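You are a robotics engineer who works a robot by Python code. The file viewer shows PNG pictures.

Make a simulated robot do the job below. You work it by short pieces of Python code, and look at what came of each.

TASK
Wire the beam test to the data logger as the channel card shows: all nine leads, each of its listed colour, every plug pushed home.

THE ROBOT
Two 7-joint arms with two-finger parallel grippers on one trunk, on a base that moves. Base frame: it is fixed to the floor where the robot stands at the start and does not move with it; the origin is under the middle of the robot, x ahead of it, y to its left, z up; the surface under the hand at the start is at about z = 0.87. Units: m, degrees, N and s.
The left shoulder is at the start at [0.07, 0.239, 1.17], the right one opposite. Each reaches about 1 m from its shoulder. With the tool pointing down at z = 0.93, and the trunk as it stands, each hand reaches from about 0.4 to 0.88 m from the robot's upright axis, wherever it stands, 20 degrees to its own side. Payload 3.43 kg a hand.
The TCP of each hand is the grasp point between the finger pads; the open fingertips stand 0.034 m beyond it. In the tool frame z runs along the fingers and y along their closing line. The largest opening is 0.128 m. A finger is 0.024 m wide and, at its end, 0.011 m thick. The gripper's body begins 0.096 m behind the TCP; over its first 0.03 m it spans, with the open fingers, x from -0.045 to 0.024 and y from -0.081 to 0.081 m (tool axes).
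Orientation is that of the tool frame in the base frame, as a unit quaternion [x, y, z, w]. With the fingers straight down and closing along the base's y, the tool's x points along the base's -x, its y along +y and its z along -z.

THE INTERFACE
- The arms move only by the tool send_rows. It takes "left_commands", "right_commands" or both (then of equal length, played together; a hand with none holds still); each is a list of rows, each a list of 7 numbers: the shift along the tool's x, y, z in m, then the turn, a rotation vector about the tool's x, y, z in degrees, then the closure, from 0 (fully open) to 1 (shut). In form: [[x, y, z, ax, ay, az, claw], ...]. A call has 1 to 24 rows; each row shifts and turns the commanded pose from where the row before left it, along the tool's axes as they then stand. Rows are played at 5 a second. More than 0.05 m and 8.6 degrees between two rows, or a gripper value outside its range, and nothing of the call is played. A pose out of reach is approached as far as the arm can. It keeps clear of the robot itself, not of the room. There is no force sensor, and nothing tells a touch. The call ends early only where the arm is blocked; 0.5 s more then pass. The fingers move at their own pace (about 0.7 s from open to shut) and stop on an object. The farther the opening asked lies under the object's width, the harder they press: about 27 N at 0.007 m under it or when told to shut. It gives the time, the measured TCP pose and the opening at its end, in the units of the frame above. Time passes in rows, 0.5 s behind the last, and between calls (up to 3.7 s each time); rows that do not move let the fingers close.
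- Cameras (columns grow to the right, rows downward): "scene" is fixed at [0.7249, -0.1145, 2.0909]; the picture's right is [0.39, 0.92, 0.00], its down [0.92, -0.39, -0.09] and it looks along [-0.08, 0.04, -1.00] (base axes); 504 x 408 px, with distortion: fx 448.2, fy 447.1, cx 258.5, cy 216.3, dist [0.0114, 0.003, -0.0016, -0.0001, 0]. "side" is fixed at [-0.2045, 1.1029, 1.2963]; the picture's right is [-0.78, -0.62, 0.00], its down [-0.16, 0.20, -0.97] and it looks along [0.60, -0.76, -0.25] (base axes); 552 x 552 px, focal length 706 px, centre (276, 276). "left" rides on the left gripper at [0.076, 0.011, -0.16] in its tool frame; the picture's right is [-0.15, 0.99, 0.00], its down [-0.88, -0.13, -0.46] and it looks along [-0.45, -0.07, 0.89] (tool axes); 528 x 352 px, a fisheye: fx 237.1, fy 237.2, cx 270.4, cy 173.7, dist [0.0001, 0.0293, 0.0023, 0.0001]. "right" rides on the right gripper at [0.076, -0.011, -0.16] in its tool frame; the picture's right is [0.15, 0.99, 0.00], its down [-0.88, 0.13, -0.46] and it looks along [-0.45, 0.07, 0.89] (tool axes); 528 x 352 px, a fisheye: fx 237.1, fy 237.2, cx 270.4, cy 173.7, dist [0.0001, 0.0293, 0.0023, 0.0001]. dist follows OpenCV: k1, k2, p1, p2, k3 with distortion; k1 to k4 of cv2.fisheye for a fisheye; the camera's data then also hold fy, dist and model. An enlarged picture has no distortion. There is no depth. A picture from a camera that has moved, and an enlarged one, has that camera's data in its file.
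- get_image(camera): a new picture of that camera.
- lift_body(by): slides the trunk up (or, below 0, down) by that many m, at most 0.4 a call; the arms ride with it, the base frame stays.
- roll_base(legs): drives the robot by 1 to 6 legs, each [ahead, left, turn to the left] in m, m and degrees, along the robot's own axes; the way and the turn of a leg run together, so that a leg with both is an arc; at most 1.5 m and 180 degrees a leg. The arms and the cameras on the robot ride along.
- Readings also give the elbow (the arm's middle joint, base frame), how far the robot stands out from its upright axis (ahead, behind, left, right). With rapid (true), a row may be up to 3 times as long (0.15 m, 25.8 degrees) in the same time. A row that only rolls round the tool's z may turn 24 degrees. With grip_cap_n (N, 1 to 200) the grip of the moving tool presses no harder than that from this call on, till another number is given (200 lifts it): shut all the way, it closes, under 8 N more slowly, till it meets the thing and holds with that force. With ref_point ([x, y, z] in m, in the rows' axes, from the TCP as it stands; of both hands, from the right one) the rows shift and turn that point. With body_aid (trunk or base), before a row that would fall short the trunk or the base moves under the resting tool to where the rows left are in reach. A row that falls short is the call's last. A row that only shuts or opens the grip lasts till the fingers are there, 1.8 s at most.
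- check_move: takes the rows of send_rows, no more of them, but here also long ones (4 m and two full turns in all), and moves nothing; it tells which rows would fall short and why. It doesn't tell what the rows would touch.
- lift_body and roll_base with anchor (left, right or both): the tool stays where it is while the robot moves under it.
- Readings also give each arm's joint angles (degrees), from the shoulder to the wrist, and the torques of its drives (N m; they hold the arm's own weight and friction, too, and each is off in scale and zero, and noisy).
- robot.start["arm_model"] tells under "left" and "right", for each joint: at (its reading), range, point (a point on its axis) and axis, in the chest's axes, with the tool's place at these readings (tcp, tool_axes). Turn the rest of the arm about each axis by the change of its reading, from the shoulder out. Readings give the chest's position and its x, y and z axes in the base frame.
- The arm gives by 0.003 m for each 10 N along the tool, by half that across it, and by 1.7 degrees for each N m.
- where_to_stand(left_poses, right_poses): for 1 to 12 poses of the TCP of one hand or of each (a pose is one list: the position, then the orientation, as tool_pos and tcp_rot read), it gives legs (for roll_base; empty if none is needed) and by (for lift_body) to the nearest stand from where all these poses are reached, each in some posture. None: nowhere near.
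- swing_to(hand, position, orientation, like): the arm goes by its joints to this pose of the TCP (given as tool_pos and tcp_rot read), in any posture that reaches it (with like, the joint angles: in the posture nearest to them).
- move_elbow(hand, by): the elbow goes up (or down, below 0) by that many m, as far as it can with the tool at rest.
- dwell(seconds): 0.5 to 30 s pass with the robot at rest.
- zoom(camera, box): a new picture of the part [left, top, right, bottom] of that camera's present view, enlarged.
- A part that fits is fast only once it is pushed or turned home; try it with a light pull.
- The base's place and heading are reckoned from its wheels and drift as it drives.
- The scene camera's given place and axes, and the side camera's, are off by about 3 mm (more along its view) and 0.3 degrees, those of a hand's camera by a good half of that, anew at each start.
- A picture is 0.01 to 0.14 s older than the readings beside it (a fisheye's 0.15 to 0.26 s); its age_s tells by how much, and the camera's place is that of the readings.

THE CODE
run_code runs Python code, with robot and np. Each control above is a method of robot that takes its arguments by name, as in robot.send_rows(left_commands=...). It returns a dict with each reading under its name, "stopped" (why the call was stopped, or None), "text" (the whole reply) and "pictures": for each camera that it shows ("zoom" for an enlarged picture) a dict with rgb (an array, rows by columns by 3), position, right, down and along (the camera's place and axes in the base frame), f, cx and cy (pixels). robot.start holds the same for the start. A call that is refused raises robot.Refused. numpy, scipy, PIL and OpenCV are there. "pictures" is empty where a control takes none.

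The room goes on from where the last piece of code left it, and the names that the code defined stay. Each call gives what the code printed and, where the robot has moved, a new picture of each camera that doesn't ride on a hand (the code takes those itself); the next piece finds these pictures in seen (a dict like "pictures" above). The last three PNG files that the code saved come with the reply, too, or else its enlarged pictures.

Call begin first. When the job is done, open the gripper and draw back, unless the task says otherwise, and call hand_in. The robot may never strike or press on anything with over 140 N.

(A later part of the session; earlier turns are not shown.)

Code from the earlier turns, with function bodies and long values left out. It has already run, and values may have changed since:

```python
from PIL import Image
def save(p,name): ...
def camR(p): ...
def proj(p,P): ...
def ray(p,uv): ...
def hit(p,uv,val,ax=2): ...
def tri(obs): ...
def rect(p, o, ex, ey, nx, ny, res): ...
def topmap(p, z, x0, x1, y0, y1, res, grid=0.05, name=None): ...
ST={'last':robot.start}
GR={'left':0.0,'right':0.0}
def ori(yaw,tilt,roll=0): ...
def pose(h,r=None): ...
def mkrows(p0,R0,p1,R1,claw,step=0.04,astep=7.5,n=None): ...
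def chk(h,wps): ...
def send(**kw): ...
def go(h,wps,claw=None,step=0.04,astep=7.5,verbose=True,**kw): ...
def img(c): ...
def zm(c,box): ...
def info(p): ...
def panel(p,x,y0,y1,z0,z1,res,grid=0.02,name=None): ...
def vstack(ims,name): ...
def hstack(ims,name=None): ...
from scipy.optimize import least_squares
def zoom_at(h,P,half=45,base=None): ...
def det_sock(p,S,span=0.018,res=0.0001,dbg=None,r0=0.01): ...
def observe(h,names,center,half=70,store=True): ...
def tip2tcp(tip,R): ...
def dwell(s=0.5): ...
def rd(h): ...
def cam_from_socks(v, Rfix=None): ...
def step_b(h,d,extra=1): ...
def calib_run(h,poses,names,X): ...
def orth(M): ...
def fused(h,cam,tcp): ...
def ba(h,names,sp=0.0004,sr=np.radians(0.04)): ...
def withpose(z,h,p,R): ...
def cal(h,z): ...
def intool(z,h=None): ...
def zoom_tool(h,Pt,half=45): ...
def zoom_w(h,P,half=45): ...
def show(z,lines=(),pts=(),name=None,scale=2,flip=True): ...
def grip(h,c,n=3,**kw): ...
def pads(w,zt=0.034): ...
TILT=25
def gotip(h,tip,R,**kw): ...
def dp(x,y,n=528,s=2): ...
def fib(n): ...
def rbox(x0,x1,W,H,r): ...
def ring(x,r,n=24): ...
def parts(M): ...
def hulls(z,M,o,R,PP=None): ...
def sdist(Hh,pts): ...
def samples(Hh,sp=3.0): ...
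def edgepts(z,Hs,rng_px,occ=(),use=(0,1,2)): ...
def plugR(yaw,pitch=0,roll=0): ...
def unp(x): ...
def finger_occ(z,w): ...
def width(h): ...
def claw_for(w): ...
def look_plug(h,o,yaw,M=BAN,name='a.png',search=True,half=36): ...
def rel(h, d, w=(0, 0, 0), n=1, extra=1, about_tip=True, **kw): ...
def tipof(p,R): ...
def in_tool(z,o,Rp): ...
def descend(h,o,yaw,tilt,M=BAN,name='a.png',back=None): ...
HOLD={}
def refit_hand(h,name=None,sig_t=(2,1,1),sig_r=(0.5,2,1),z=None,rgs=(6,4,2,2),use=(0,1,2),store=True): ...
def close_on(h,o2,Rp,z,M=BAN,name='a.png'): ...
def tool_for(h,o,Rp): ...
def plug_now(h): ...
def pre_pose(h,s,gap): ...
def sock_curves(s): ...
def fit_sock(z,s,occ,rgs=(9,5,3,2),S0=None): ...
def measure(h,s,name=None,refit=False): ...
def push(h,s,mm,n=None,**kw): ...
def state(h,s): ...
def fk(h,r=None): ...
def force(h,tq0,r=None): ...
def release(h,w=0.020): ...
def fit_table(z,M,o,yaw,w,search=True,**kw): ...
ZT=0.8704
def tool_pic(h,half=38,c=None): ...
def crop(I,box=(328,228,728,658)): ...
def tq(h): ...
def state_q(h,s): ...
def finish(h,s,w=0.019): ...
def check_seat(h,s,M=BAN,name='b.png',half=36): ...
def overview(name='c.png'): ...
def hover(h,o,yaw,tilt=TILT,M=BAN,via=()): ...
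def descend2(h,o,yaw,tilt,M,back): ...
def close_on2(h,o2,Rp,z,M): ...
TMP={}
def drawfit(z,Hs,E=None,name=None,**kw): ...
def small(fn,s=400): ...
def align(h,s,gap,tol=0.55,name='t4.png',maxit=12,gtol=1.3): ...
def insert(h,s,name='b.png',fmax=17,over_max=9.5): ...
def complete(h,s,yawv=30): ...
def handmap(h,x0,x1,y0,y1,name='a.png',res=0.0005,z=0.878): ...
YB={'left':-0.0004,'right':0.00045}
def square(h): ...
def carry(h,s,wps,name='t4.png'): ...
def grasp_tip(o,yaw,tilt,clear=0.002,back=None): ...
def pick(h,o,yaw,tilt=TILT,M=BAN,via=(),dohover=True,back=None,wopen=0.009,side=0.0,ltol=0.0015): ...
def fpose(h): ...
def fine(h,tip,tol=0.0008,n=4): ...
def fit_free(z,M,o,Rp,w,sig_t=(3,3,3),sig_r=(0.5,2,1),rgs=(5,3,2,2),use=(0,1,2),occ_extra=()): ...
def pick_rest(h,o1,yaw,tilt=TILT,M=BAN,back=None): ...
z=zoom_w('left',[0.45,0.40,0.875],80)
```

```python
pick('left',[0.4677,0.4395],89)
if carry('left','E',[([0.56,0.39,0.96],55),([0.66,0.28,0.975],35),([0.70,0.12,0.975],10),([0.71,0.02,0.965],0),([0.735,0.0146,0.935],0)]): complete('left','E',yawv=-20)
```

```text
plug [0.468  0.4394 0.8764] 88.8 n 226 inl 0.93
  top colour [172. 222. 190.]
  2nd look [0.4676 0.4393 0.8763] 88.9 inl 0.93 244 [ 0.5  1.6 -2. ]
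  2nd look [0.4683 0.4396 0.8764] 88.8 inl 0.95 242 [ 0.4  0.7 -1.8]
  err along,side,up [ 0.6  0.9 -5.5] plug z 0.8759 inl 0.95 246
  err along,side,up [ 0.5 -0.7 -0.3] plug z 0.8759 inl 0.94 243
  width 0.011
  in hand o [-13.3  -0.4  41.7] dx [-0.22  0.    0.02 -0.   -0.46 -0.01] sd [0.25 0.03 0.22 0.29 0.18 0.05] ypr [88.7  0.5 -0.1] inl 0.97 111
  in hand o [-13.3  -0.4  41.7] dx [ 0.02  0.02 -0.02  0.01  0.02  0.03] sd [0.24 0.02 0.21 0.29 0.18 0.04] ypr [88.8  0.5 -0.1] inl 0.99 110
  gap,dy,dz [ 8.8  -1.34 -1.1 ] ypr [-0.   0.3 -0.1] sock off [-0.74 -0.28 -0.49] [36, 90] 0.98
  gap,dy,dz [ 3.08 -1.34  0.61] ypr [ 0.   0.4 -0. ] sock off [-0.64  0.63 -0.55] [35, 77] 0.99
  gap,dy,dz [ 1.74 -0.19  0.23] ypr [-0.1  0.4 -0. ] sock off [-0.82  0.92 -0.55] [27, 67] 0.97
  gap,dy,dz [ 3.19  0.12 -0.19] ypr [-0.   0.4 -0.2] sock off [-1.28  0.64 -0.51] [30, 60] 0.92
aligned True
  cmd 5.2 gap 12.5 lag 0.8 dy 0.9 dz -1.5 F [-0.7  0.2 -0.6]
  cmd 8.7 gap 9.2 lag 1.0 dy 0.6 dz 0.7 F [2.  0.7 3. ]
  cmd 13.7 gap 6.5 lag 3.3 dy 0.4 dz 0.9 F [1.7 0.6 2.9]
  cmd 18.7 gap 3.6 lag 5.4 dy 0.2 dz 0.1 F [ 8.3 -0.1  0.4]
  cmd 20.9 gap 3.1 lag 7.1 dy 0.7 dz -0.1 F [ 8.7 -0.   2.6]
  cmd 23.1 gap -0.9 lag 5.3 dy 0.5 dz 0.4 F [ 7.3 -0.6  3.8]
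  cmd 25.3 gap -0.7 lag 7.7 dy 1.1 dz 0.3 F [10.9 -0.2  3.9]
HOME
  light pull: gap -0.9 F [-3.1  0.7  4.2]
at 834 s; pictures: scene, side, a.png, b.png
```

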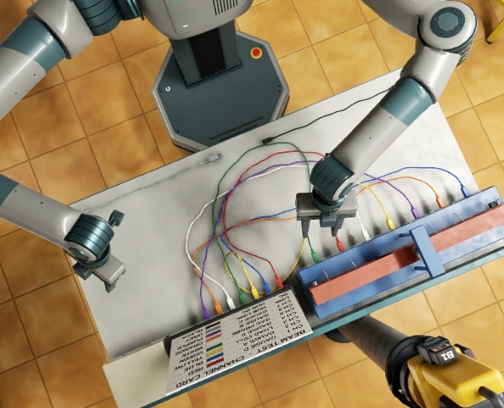

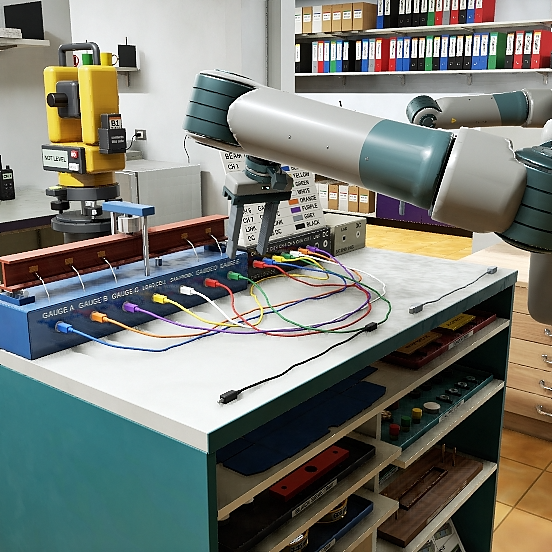

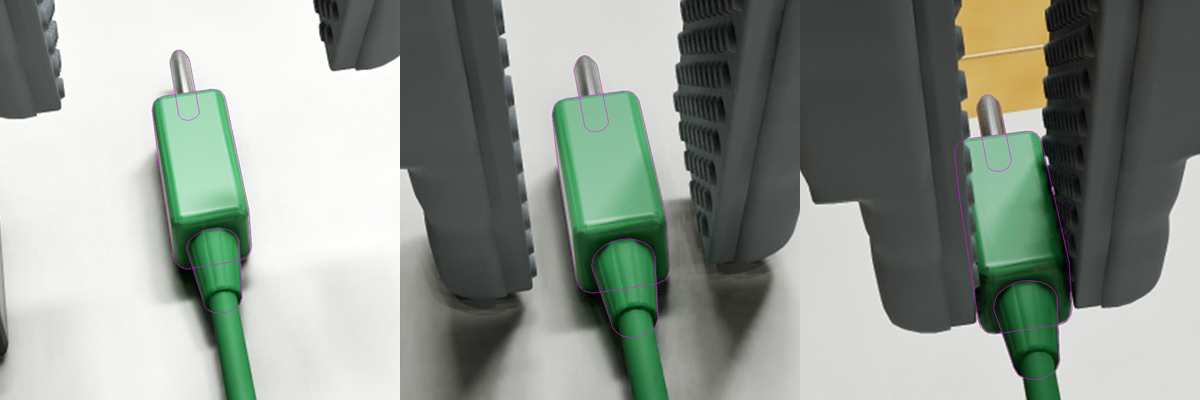

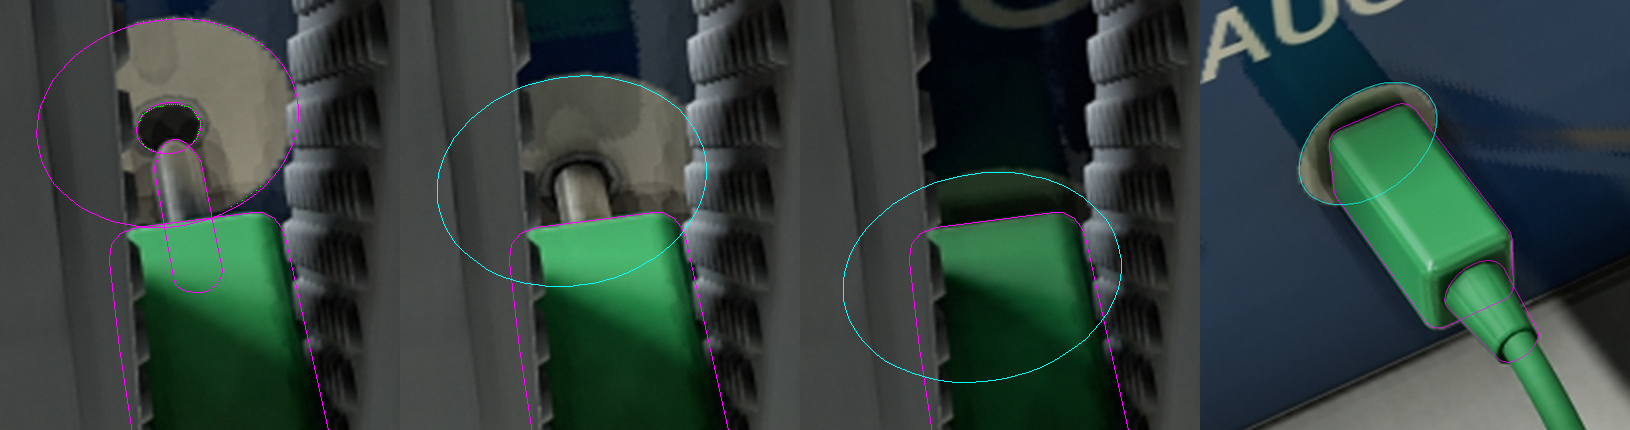

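```python
go('left',[(tip2tcp([0.62,0.12,1.02],ori(0,TILT)),ori(0,TILT)),(tip2tcp([0.50,0.36,1.0],ori(70,TILT)),ori(70,TILT))],verbose=False)
print(chk('right',[(tip2tcp([0.42,-0.525,0.915],ori(-90,TILT)),ori(-90,TILT)),(tip2tcp([0.42,-0.525,0.92],ori(0,10)),ori(0,10))]))
GR['right']=0.35
gotip('right',[0.42,-0.52,0.915],ori(-90,TILT)); dwell(0.7); gB=zoom_w('right',[0.42,-0.53,0.878],36)
gotip('right',[0.42,-0.525,0.92],ori(-10,15)); dwell(0.7); gA=zoom_w('right',[0.42,-0.53,0.878],36)
show(gA,name='a.png'); show(gB,name='b.png')
z=zm('side',[370,265,462,357]); Image.fromarray(z['rgb']).crop((180,180,380,330)).resize((1000,750),Image.BICUBIC).save('c.png')
```

```text
every row is in reach
right at [ 0.4234 -0.5078  0.9402] err mm [ 3.4 -2.2 -5.6] deg [-0.32 -0.39 -0.25] w 0.0838 t 838.6
right at [ 0.41   -0.5239  0.954 ] err mm [-1.3 -0.4  1.2] deg [0.26 0.1  0.2 ] w 0.0838 t 841.9
at 843 s; pictures: scene, side, a.png, b.png, c.png
```

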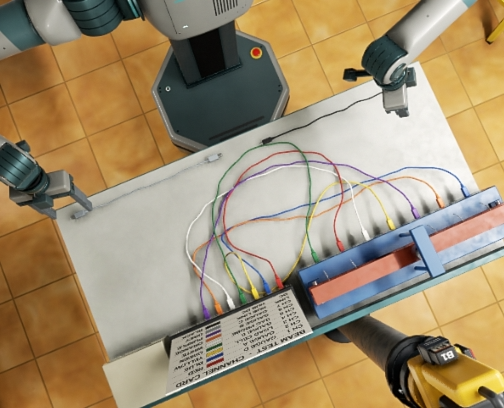

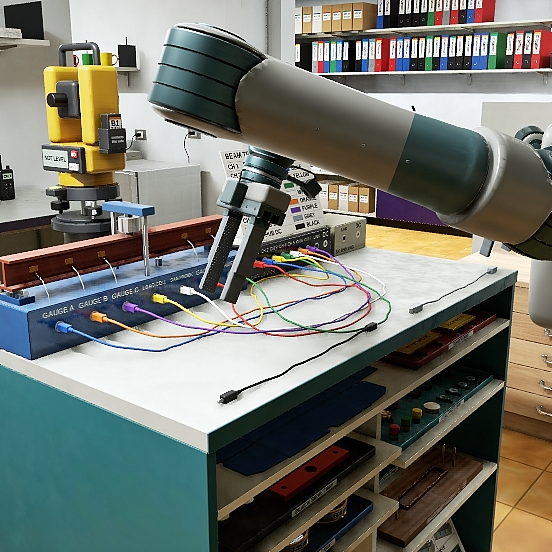

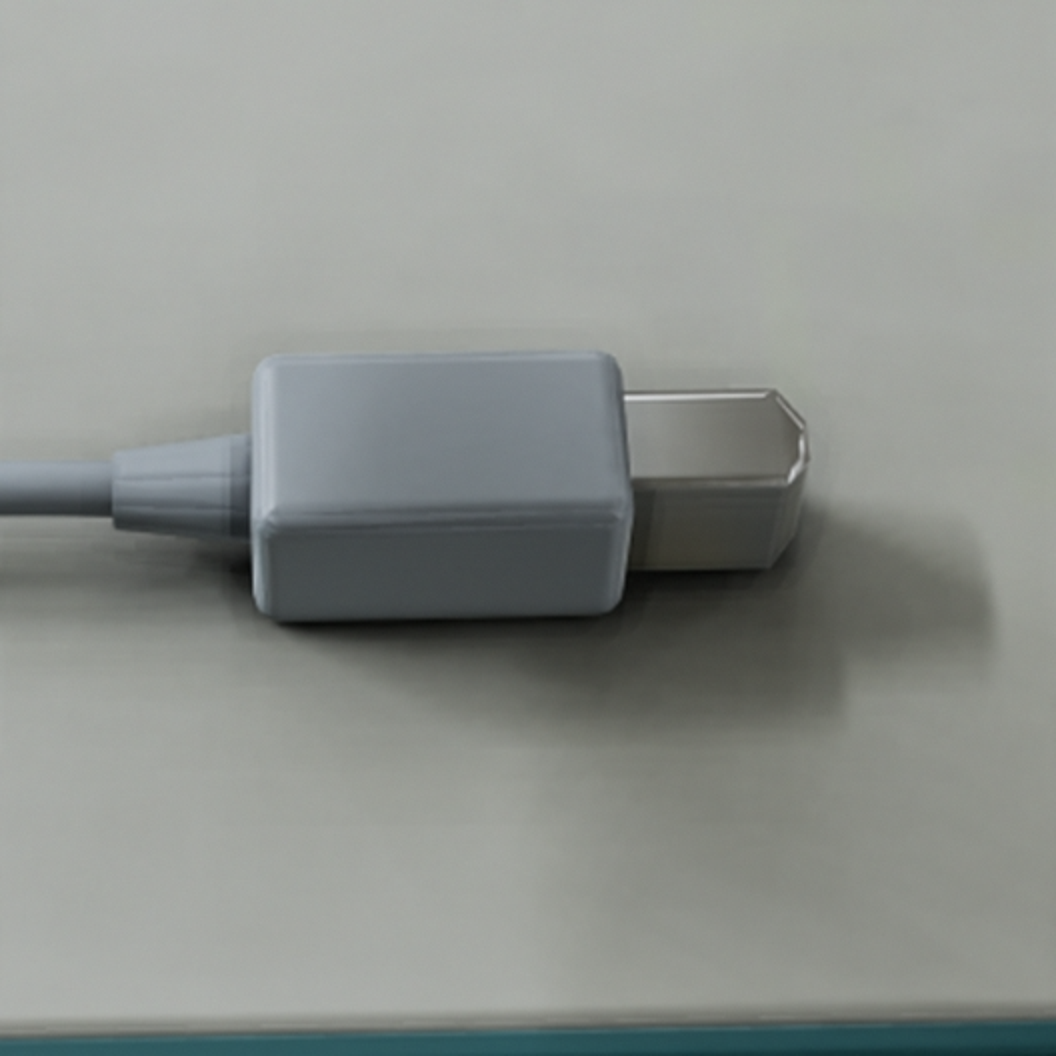

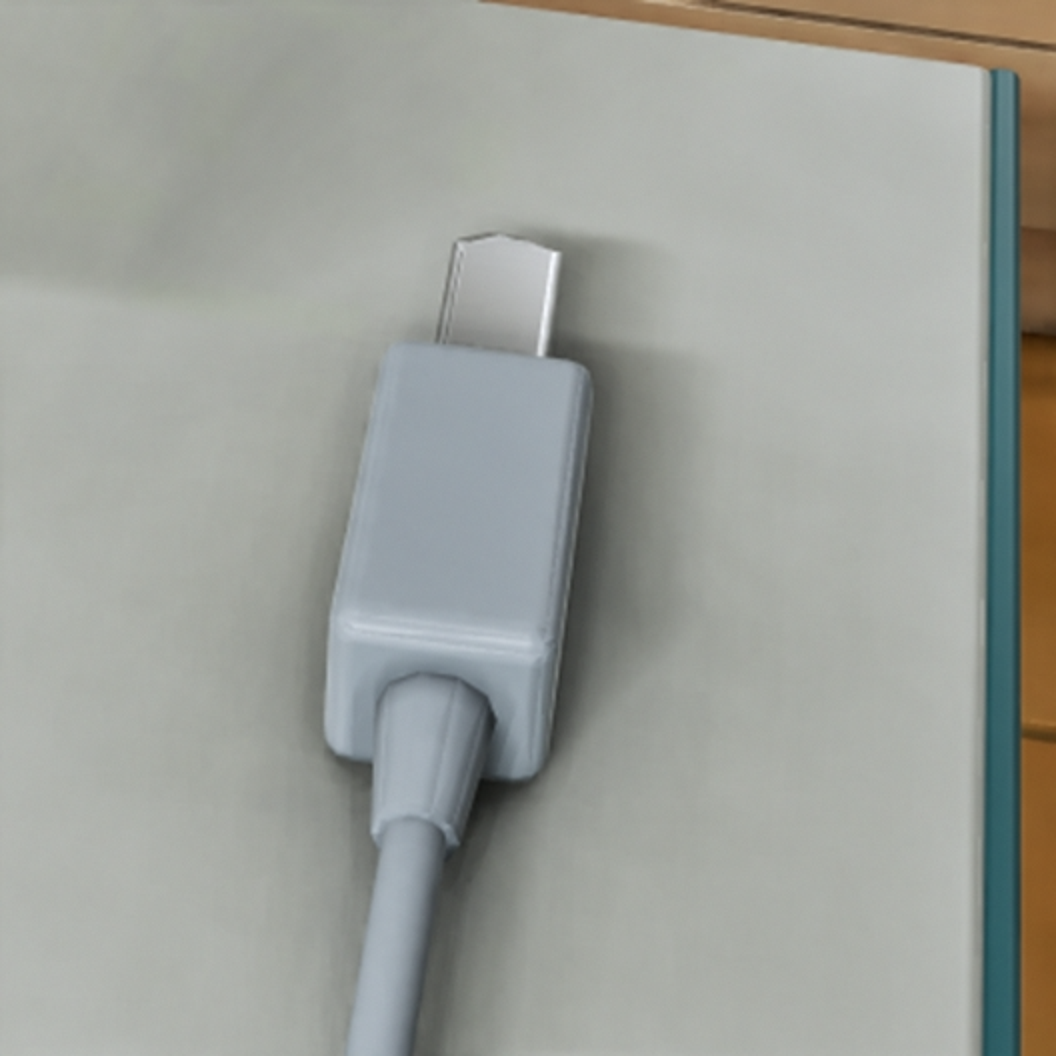

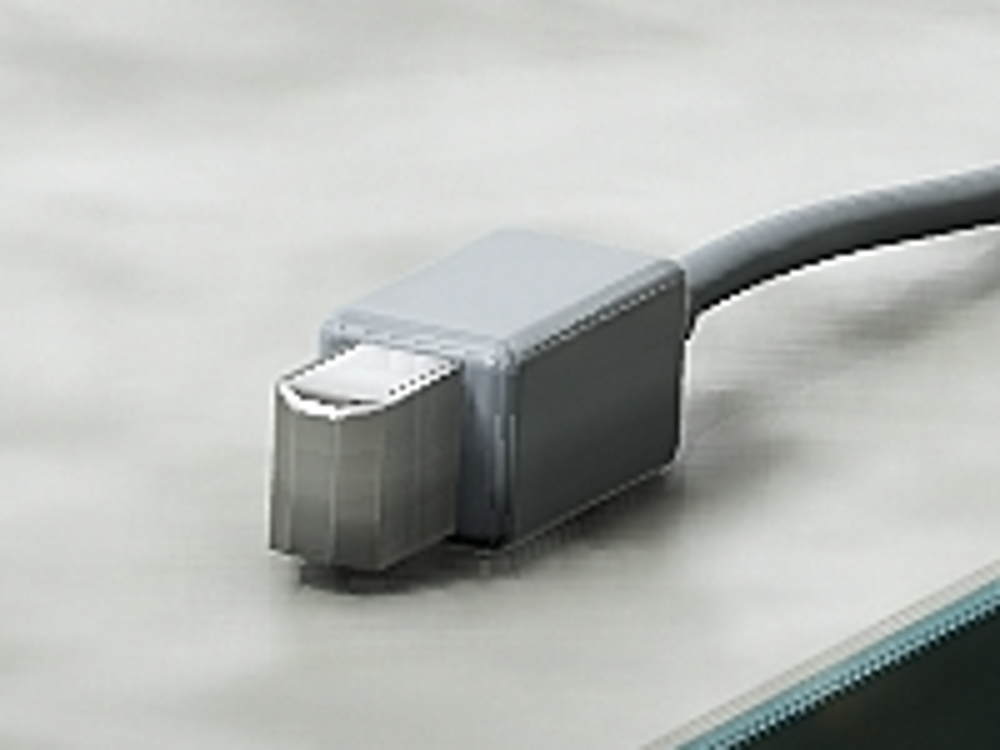

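```python
_parts=parts
def parts(M):
    if M.get('kind')!='usb': return _parts(M)
    body=rbox(-M['L'],0,M['W'],M['H'],M['r'])
    secs=[(0,M['thin'],M['wide']),(M['Lp']-M['tl'],M['thin'],M['wide']),(M['Lp']-0.0005,M['tt']+0.001,M['wide']),(M['Lp'],M['tt'],M['wide']-0.0016)]
    pin=np.array([[x,s*a/2,t*b/2] if not M.get('flat') else [x,t*b/2,s*a/2] for x,a,b in secs for s in(-1,1) for t in(-1,1)])
    boot=np.vstack([ring(-M['L'],M['rb0']),ring(-M['L']-M['Lb'],M['rb1'])])
    return [body,pin,boot]
Ta=tri([(gA,dp(113,490)),(gB,dp(415,843))]); print(Ta)
USB=dict(kind='usb',L=0.027,W=0.015,H=0.015,r=0.002,thin=0.008,wide=0.012,Lp=0.0135,tl=0.0025,tt=0.002,rb0=0.0042,rb1=0.003,Lb=0.010)
keys=['L','W','H','thin','wide','Lp','tl','tt','rb0','rb1','Lb']; nk=len(keys)
o=Ta[0]+[0,-0.037,0]
x=np.r_[o*1000,-90.0,[USB[k]*1000 for k in keys],0,0,0]; x0=x.copy()
def unp(x):
    M=dict(USB); M.update({k:v/1000 for k,v in zip(keys,x[4:4+nk])}); return M,x[:3]/1000,plugR(x[3])
for rg in [6,5,4,3,2.5,2]:
    M,o,R=unp(x); Es=[edgepts(gA,hulls(gA,M,o,R),rg),edgepts(gB,hulls(gB,M,o+x[-3:]/1000,R),rg)]
    def f(x):
        M,o,R=unp(x); r=[x[-3:]/0.6,(x[4:4+nk]-x0[4:4+nk])*1.0]
        for z,E,dd in zip((gA,gB),Es,(0,x[-3:]/1000)):
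            r+=[sdist(Hh,e)*2 for Hh,e in zip(hulls(z,M,o+dd,R),E) if len(e)]
        return np.concatenate(r)
    x=least_squares(f,x,loss='soft_l1',f_scale=1.0).x
print(x); M,o,R=unp(x); print({k:round(float(M[k])*1000,2) for k in keys})
drawfit(gA,hulls(gA,M,o,R),Es[0],'a.png'); drawfit(gB,hulls(gB,M,o+x[-3:]/1000,R),Es[1],'b.png')
```

```text
(array([ 0.4227, -0.5   ,  0.8769]), [array([-1.1,  1.9]), array([-1.7, -2. ])])
[ 421.5315 -536.7579  878.8614  -89.4852   26.7805   15.0815   14.4037    7.4307   11.8836   12.3421    1.4318    4.6358    3.9589    2.751
    9.8627    1.7891   -0.6893   -1.955 ]
{'L': 26.78, 'W': 15.08, 'H': 14.4, 'thin': 7.43, 'wide': 11.88, 'Lp': 12.34, 'tl': 1.43, 'tt': 4.64, 'rb0': 3.96, 'rb1': 2.75, 'Lb': 9.86}
at 843 s; pictures: a.png, b.png
```

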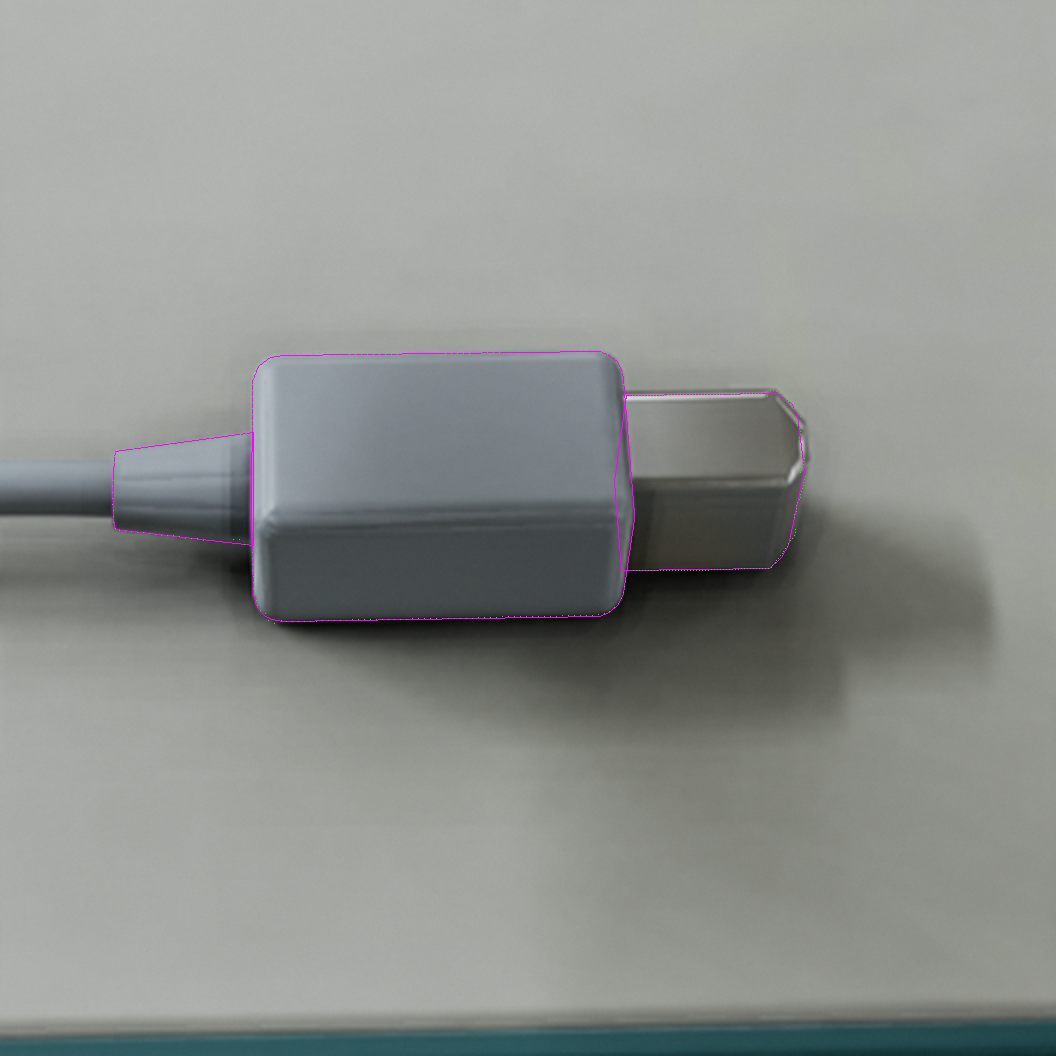

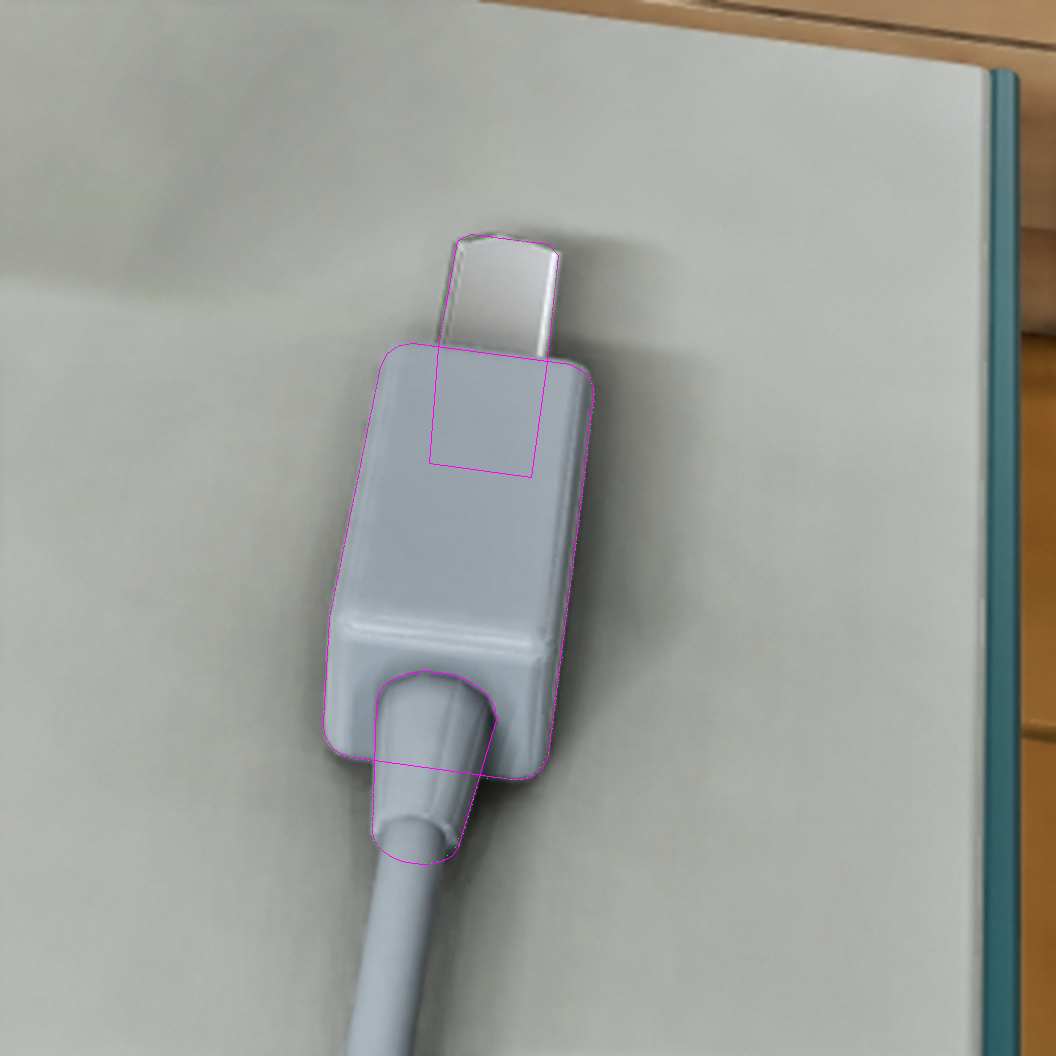

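```python
USBv=dict(kind='usb',L=0.027,W=0.015,H=0.0148,r=0.002,thin=0.0075,wide=0.012,Lp=0.0126,tl=0.002,tt=0.003,rb0=0.004,rb1=0.00275,Lb=0.010)
USBf=dict(USBv,flat=True,W=0.0148,H=0.015)
GR['right']=claw_for(0.060)
gotip('right',[0.436,-0.5235,0.905],ori(-89.5,0)); dwell(0.6)
o,yaw,z=look_plug('right',[0.4225,-0.537],-89.5,USBv,name='a.png',half=40)
```

```text
right at [ 0.4374 -0.5233  0.9393] err mm [1.4 0.2 0.3] deg [-0.16  0.16 -0.34] w 0.0597 t 845.4
Traceback (most recent call last):
  File "code61", line 6, in <module>
    o,yaw,z=look_plug('right',[0.4225,-0.537],-89.5,USBv,name='a.png',half=40)
            ~~~~~~~~~^^^^^^^^^^^^^^^^^^^^^^^^^^^^^^^^^^^^^^^^^^^^^^^^^^^^^^^^^
  File "code20", line 46, in look_plug
    z=zoom_w(h,np.asarray(o)-plugR(yaw)[:,0]*0.012,half)
               ~~~~~~~~~~~~~^~~~~~~~~~~~~~~~~~~~~~
ValueError: operands could not be broadcast together with shapes (2,) (3,)
at 846 s; pictures: scene, side
```

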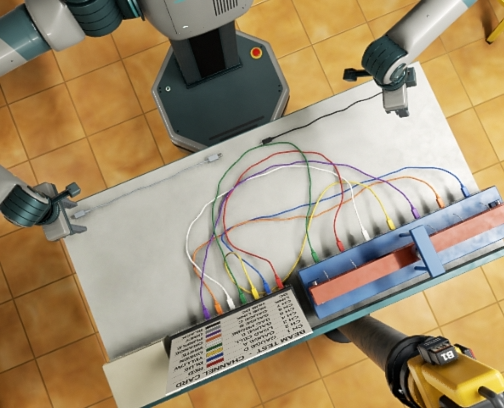

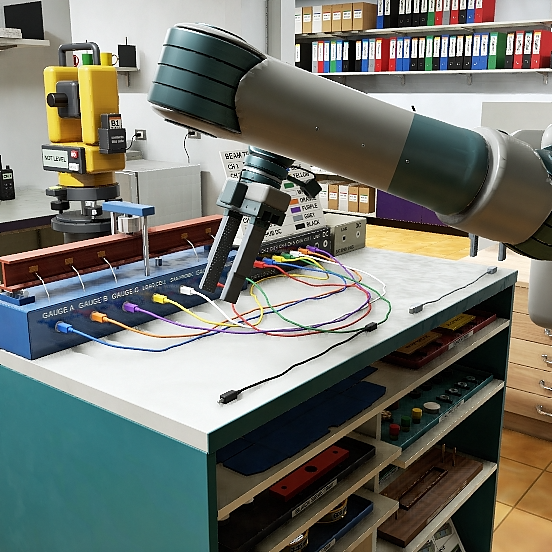

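```python
def rows_path(h,ds):
    R=pose(h)[1]; return [[float(a) for a in R.T@np.asarray(d)]+[0,0,0,GR[h]] for d in ds]
def tip_over(h,o,yaw,sgn,hc=0.010,W=0.015):
    # push toward sgn*plug-y with the pad of the finger on the other side
    Rp=plugR(yaw); u=sgn*Rp[:,1]; c=np.asarray(o)-Rp[:,0]*0.0125; w=width(h)
    start=c+u*(w/2-W/2-0.002); start[2]=ZT+hc
    fine(h,start+[0,0,0.012]-u*0.002,tol=0.0015,n=2); fine(h,start,tol=0.0007)
    ims=[show(zoom_w(h,c,36),scale=1)]
    r=np.hypot(W,hc); a0=np.arctan2(hc,W); ang=a0+np.radians(np.linspace(0,72,13))
    pts=[np.array([-r*np.cos(a),r*np.sin(a)]) for a in ang]
    ds=[u*0.002]+[u*(b[0]-a[0])+np.array([0,0,b[1]-a[1]]) for a,b in zip(pts[:-1],pts[1:])]
    for part in (ds[:6],ds[6:10],ds[10:]):
        send(**{h+'_commands':rows_path(h,part)}); dwell(0.5); ims.append(show(zoom_w(h,c+u*0.008,36),scale=1))
    hstack([i.resize((400,400),Image.LANCZOS) for i in ims],'b.png')
o,yaw,z=look_plug('right',[0.4225,-0.537,0.8778],-89.5,USBv,name='a.png',half=40)
tip_over('right',o,yaw,+1)
save(zm('side',[400,235,520,355]),'c.png')
```

```text
plug [ 0.4237 -0.5372  0.8778] -89.7 n 309 inl 0.93
  fine err [ 3.4  0.7 -2.6]
  fine err [ 0.1 -0.3  1.4]
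at 859 s; pictures: scene, side, a.png, b.png, c.png
```

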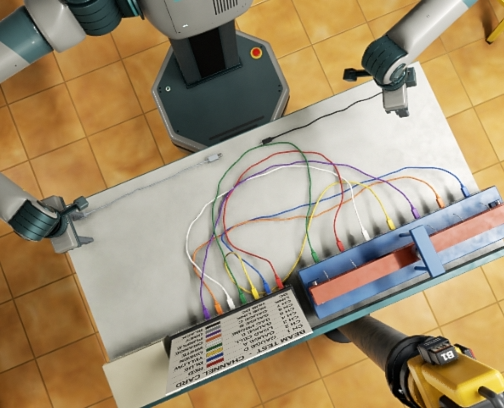

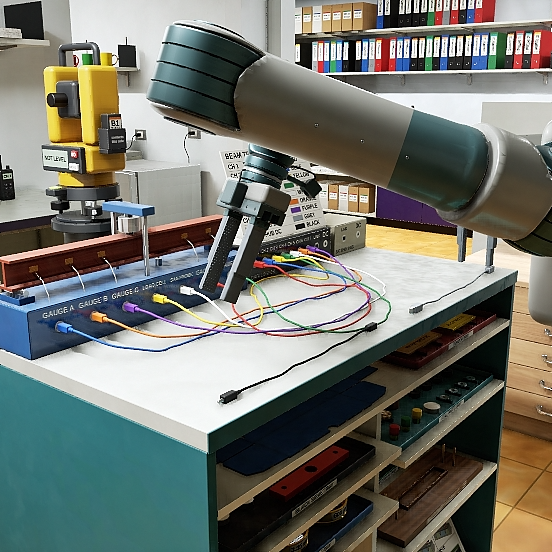

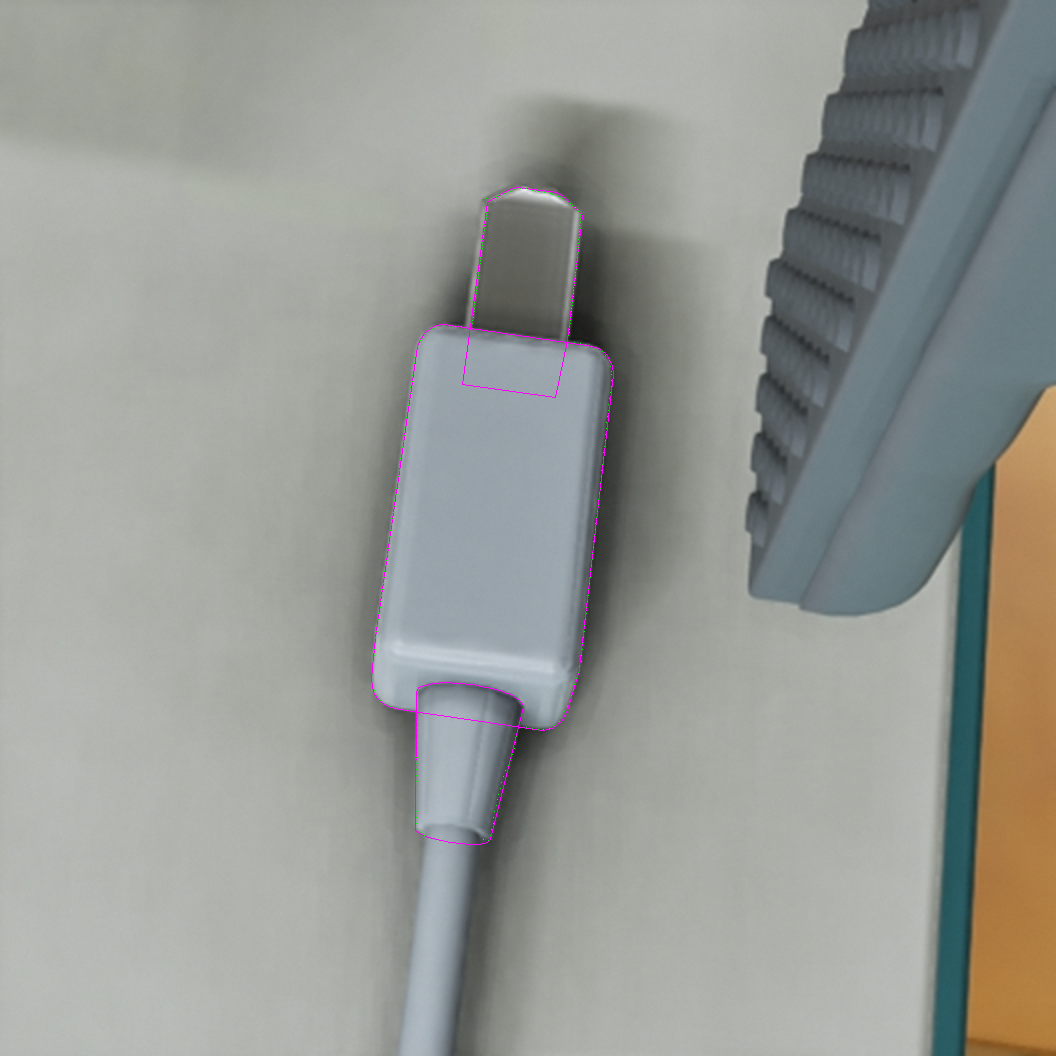

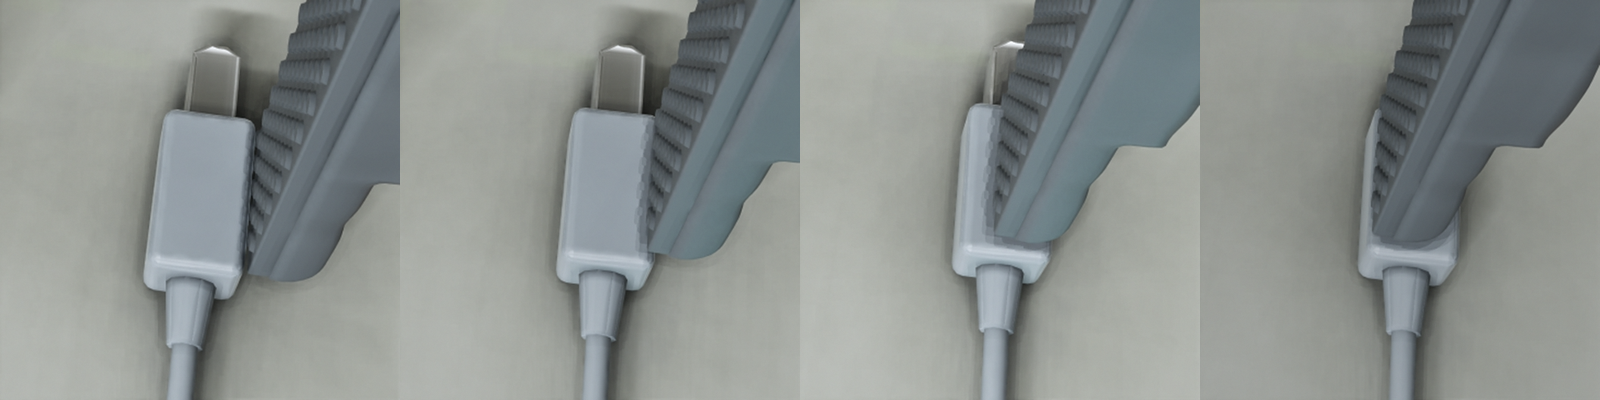

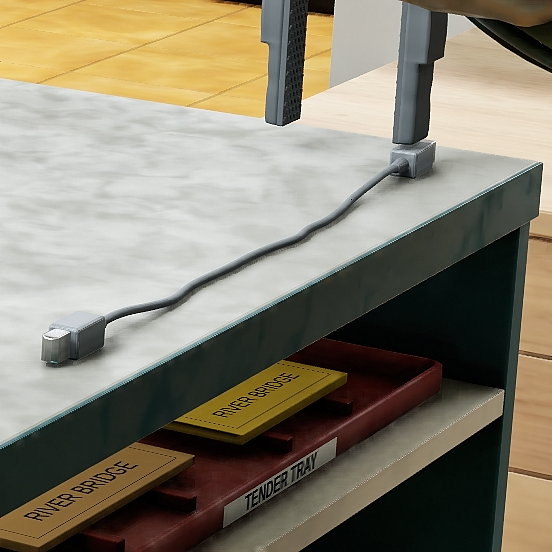

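```python
rel('right',[-0.028,0,0.008],n=4); dwell(0.5)
o,yaw,z=look_plug('right',[0.426,-0.537,0.8778],-89.5,USBv,name='t1.png',half=40)
h='right'; Rp=plugR(yaw); u=Rp[:,1]; c=np.asarray(o)-Rp[:,0]*0.0125; w=width(h)
start=c+u*(w/2-0.0075-0.002); start[2]=ZT+0.0105
fine(h,start+[0,0,0.012]-u*0.001,tol=0.0015,n=2); fine(h,start,tol=0.0006,n=5)
ims=[show(zoom_w(h,c,36),scale=1)]; sd=[]
for k in range(3):
    send(right_commands=rows_path(h,[u*0.0015+[0,0,0.0002*k]]*2)); dwell(0.5); ims.append(show(zoom_w(h,c+u*0.004,36),scale=1)); print(tipof(*fpose(h))-start)
    sd.append(Image.fromarray(zm('side',[445,222,537,314])['rgb']).crop((196,216,356,336)).resize((400,300),Image.BICUBIC))
vstack([hstack([i.resize((400,400),Image.LANCZOS) for i in ims]),hstack(sd)],'b.png')
```

```text
plug [ 0.4292 -0.5364  0.8778] -88.3 n 320 inl 0.93
  fine err [ 1.3  0.6 -1.8]
  fine err [-0.7 -0.7 -0.5]
[ 0.0033  0.0007 -0.    ]
[0.0046 0.0011 0.0002]
[0.0091 0.0006 0.003 ]
at 873 s; pictures: scene, side, b.png
```

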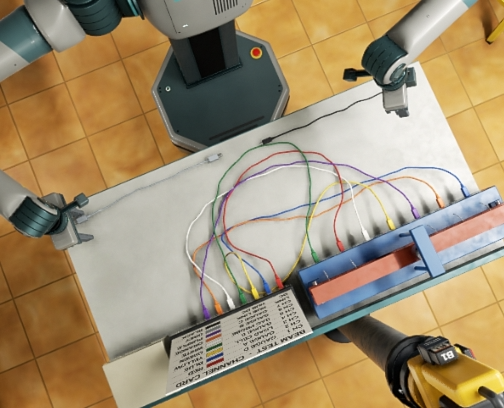

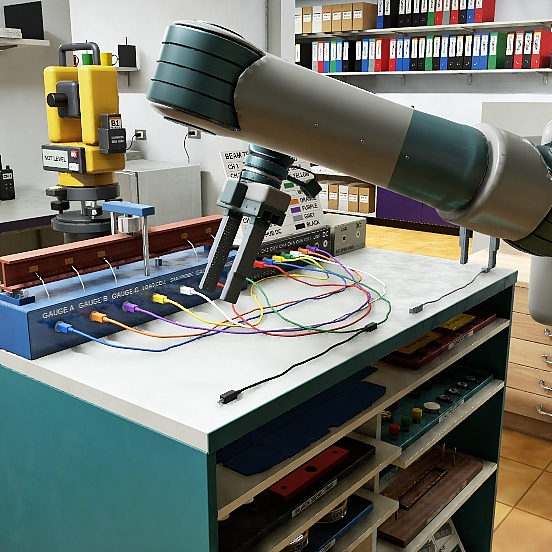

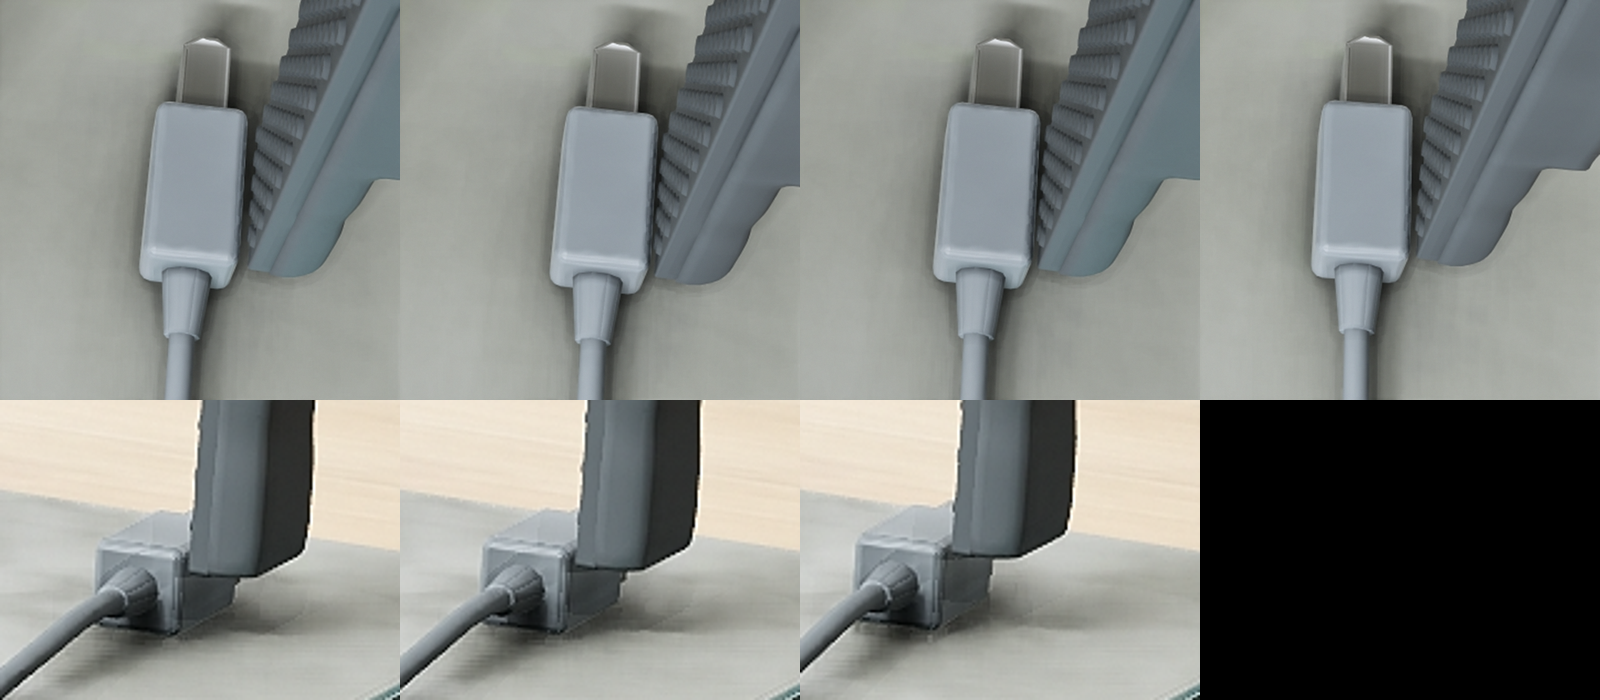

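```python
rel('right',[-0.003,0,0.05],n=3)
HO=np.array([0.55,-0.09,1.01])
RL=ori(0,0,-45); RR=ori(0,TILT,45)
tl=HO+[0.0135,0,0]; tr=HO+[-0.015,0,0]
print(chk('left',[([0.48,0.1,1.05],ori(90,0)),([0.42,-0.097,0.96],ori(90,0)),([0.42,-0.097,0.906],ori(90,0)),([0.48,-0.1,1.02],ori(45,0)),(tip2tcp(tl,ori(0,0)),ori(0,0)),(tip2tcp(tl,RL),RL)]))
print(chk('right',[([0.50,-0.45,1.05],ori(-40,20)),([0.5,-0.3,1.1],ori(0,25,20)),(tip2tcp(tr,RR)+[0,-0.05,0.05],RR),(tip2tcp(tr,RR),RR),(tip2tcp(tr+[0,-0.1,0],ori(0,25)),ori(0,25))]))
print(ST['last']['left_joint angles'],ST['last']['right_joint angles'])
```

```text
every row is in reach
every row is in reach
[122.2, 51.7, -117.0, 129.0, -90.6, 97.1, -38.5] [104.6, 84.0, -100.1, 114.5, -87.1, 93.4, -59.9]
at 874 s; pictures: scene, side
```

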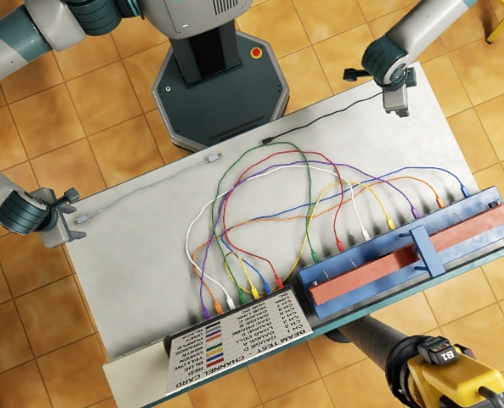

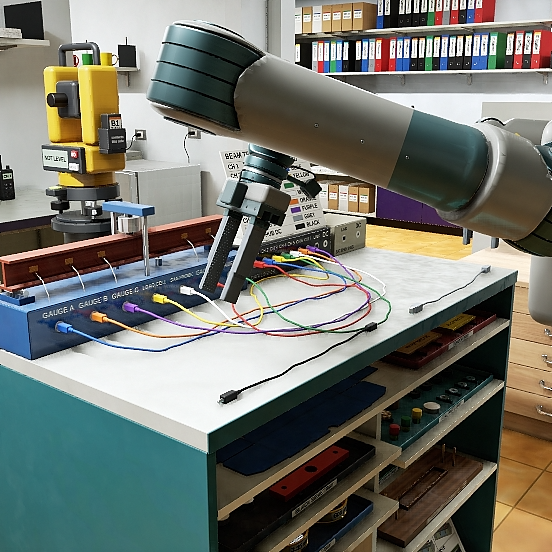

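```python
gotip('right',[0.55,-0.50,1.0],ori(-30,20),verbose=False)
GR['left']=claw_for(0.04)
go('left',[([0.48,0.15,1.05],ori(90,0)),([0.42,-0.10,1.0],ori(90,0)),([0.42,-0.10,0.94],ori(90,0))],step=0.03); dwell(0.6)
o,yaw,z=look_plug('left',[0.419,-0.113,0.8778],90,USBv,name='a.png',half=40)
print(ST['last']['left_joint angles'],ST['last']['left_elbow'])
```

```text
left at [ 0.4205 -0.1014  0.9366] err mm [ 0.5 -1.4 -3.4] deg [ 0.24 -0.24  0.16] w 0.0404 t 880.2
plug [ 0.419  -0.1185  0.8778] 90.6 n 335 inl 0.89
[108.5, 0.4, -107.2, 113.1, -79.0, 67.8, 18.0] [0.4803, 0.2114, 1.2973]
at 881 s; pictures: scene, side, a.png
```

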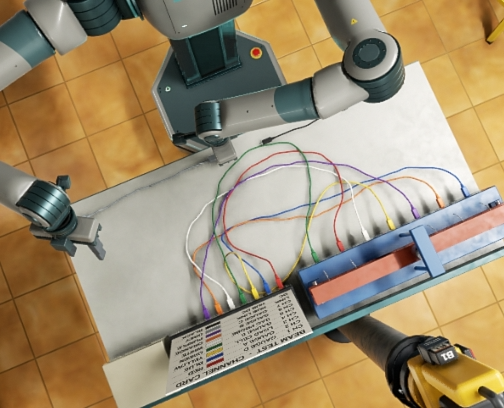

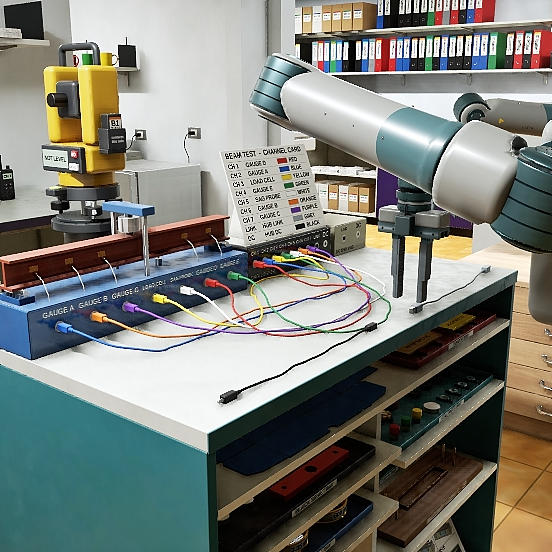

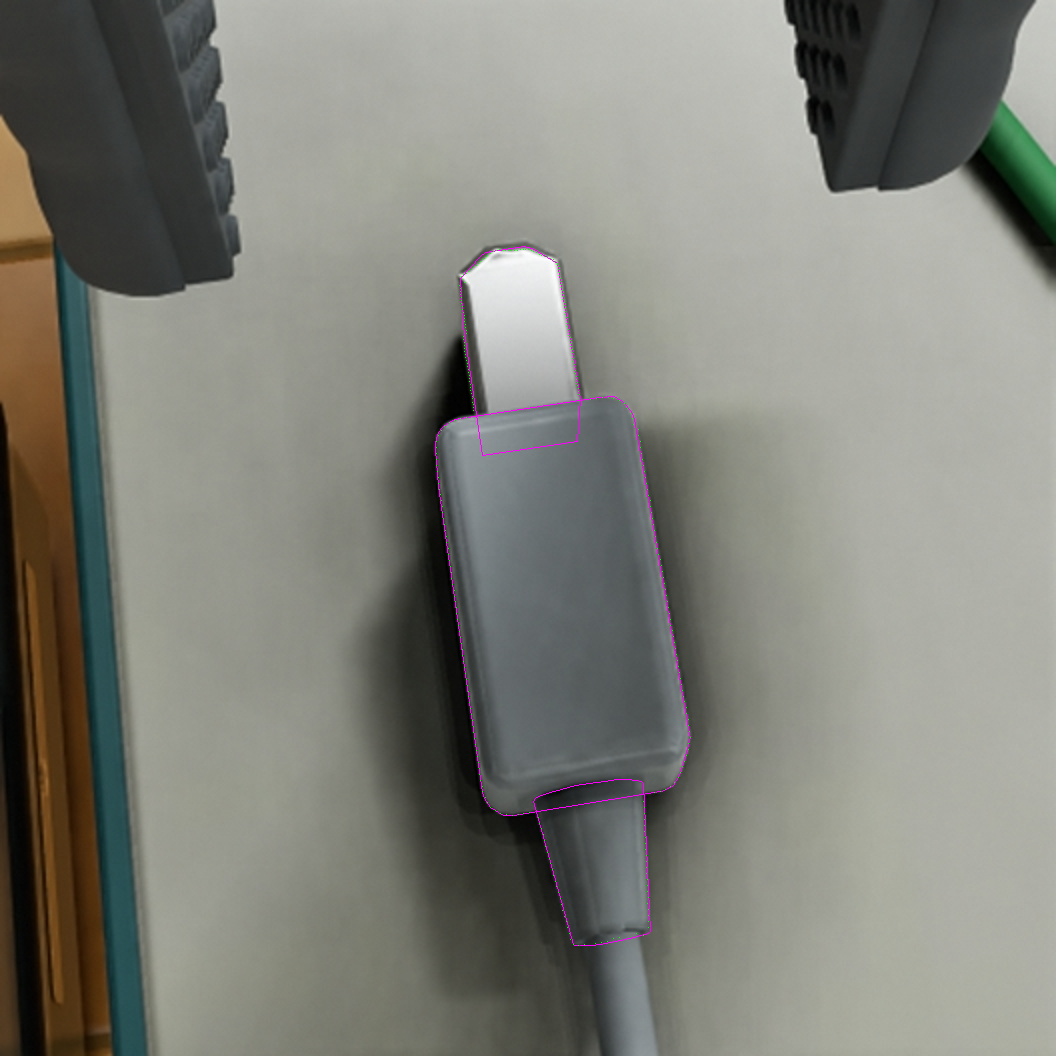

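```python
def pick_blade(h,o,yaw,M=USBv):
    GR[h]=claw_for(0.021); R=ori(yaw,0); back=-0.0143
    gotip(h,grasp_tip(o,yaw,0,back=back)+[0,0,0.019],R,step=0.008,astep=2.5,verbose=False); dwell(0.6)
    fine(h,grasp_tip(o,yaw,0,back=back)+[0,0,0.018],tol=0.0015,n=3)
    o2,Rp,z,ok=descend2(h,np.array(o),yaw,0,M,back)
    if not ok: hstack([small('t2.png')],'a.png'); raise Exception('descend not ok')
    ot,Rt=in_tool(z,o2,Rp); ot[1]=YB[h]
    xa=Rt[:,0].copy(); xa[1]=0; xa/=np.linalg.norm(xa); ya=np.array([0,1.,0]); Rt=np.stack([xa,ya,np.cross(xa,ya)],1)
    HOLD[h]=dict(o=ot,R=Rt,M=M)
    grip(h,claw_for(0.0095),2); grip(h,1.0,4); dwell(0.5); print('  width',width(h))
    refit_hand(h,None,sig_t=(1,0.5,0.25),sig_r=(0.3,0.5,0.7))
    rel(h,[0,0,0.04],n=3); dwell(0.5)
    refit_hand(h,'t3.png',sig_t=(0.7,0.5,0.4),sig_r=(0.3,1.5,0.5))
    hstack([TMP['t2.png'].resize((600,600)),TMP['t3.png'].resize((600,600))],'a.png')
pick_blade('left',o,yaw)
```

```text
fine err [ 0.5 -1.3 -0.9]
  err along,side,up [ 0.7  0.6 -7.1] plug z 0.8777 inl 0.86 241
  err along,side,up [ 0.6 -1.3  0.7] plug z 0.8782 inl 0.89 273
  err along,side,up [-0.3  1.3  0.6] plug z 0.8778 inl 0.84 255
  width 0.0067
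  in hand o [14.7 -0.3 27.6] dx [-0.13  0.06  0.49  0.08  0.09  0.22] sd [0.08 0.02 0.19 0.14 0.45 0.07] ypr [90.9 -0.   0.3] inl 0.94 216
  in hand o [15.  -0.3 27.1] dx [-0.24  0.06  0.42 -0.85 -0.82  0.11] sd [0.08 0.03 0.22 0.15 0.87 0.08] ypr [91.   0.8 -0.5] inl 0.93 223
at 892 s; pictures: scene, side, a.png
```

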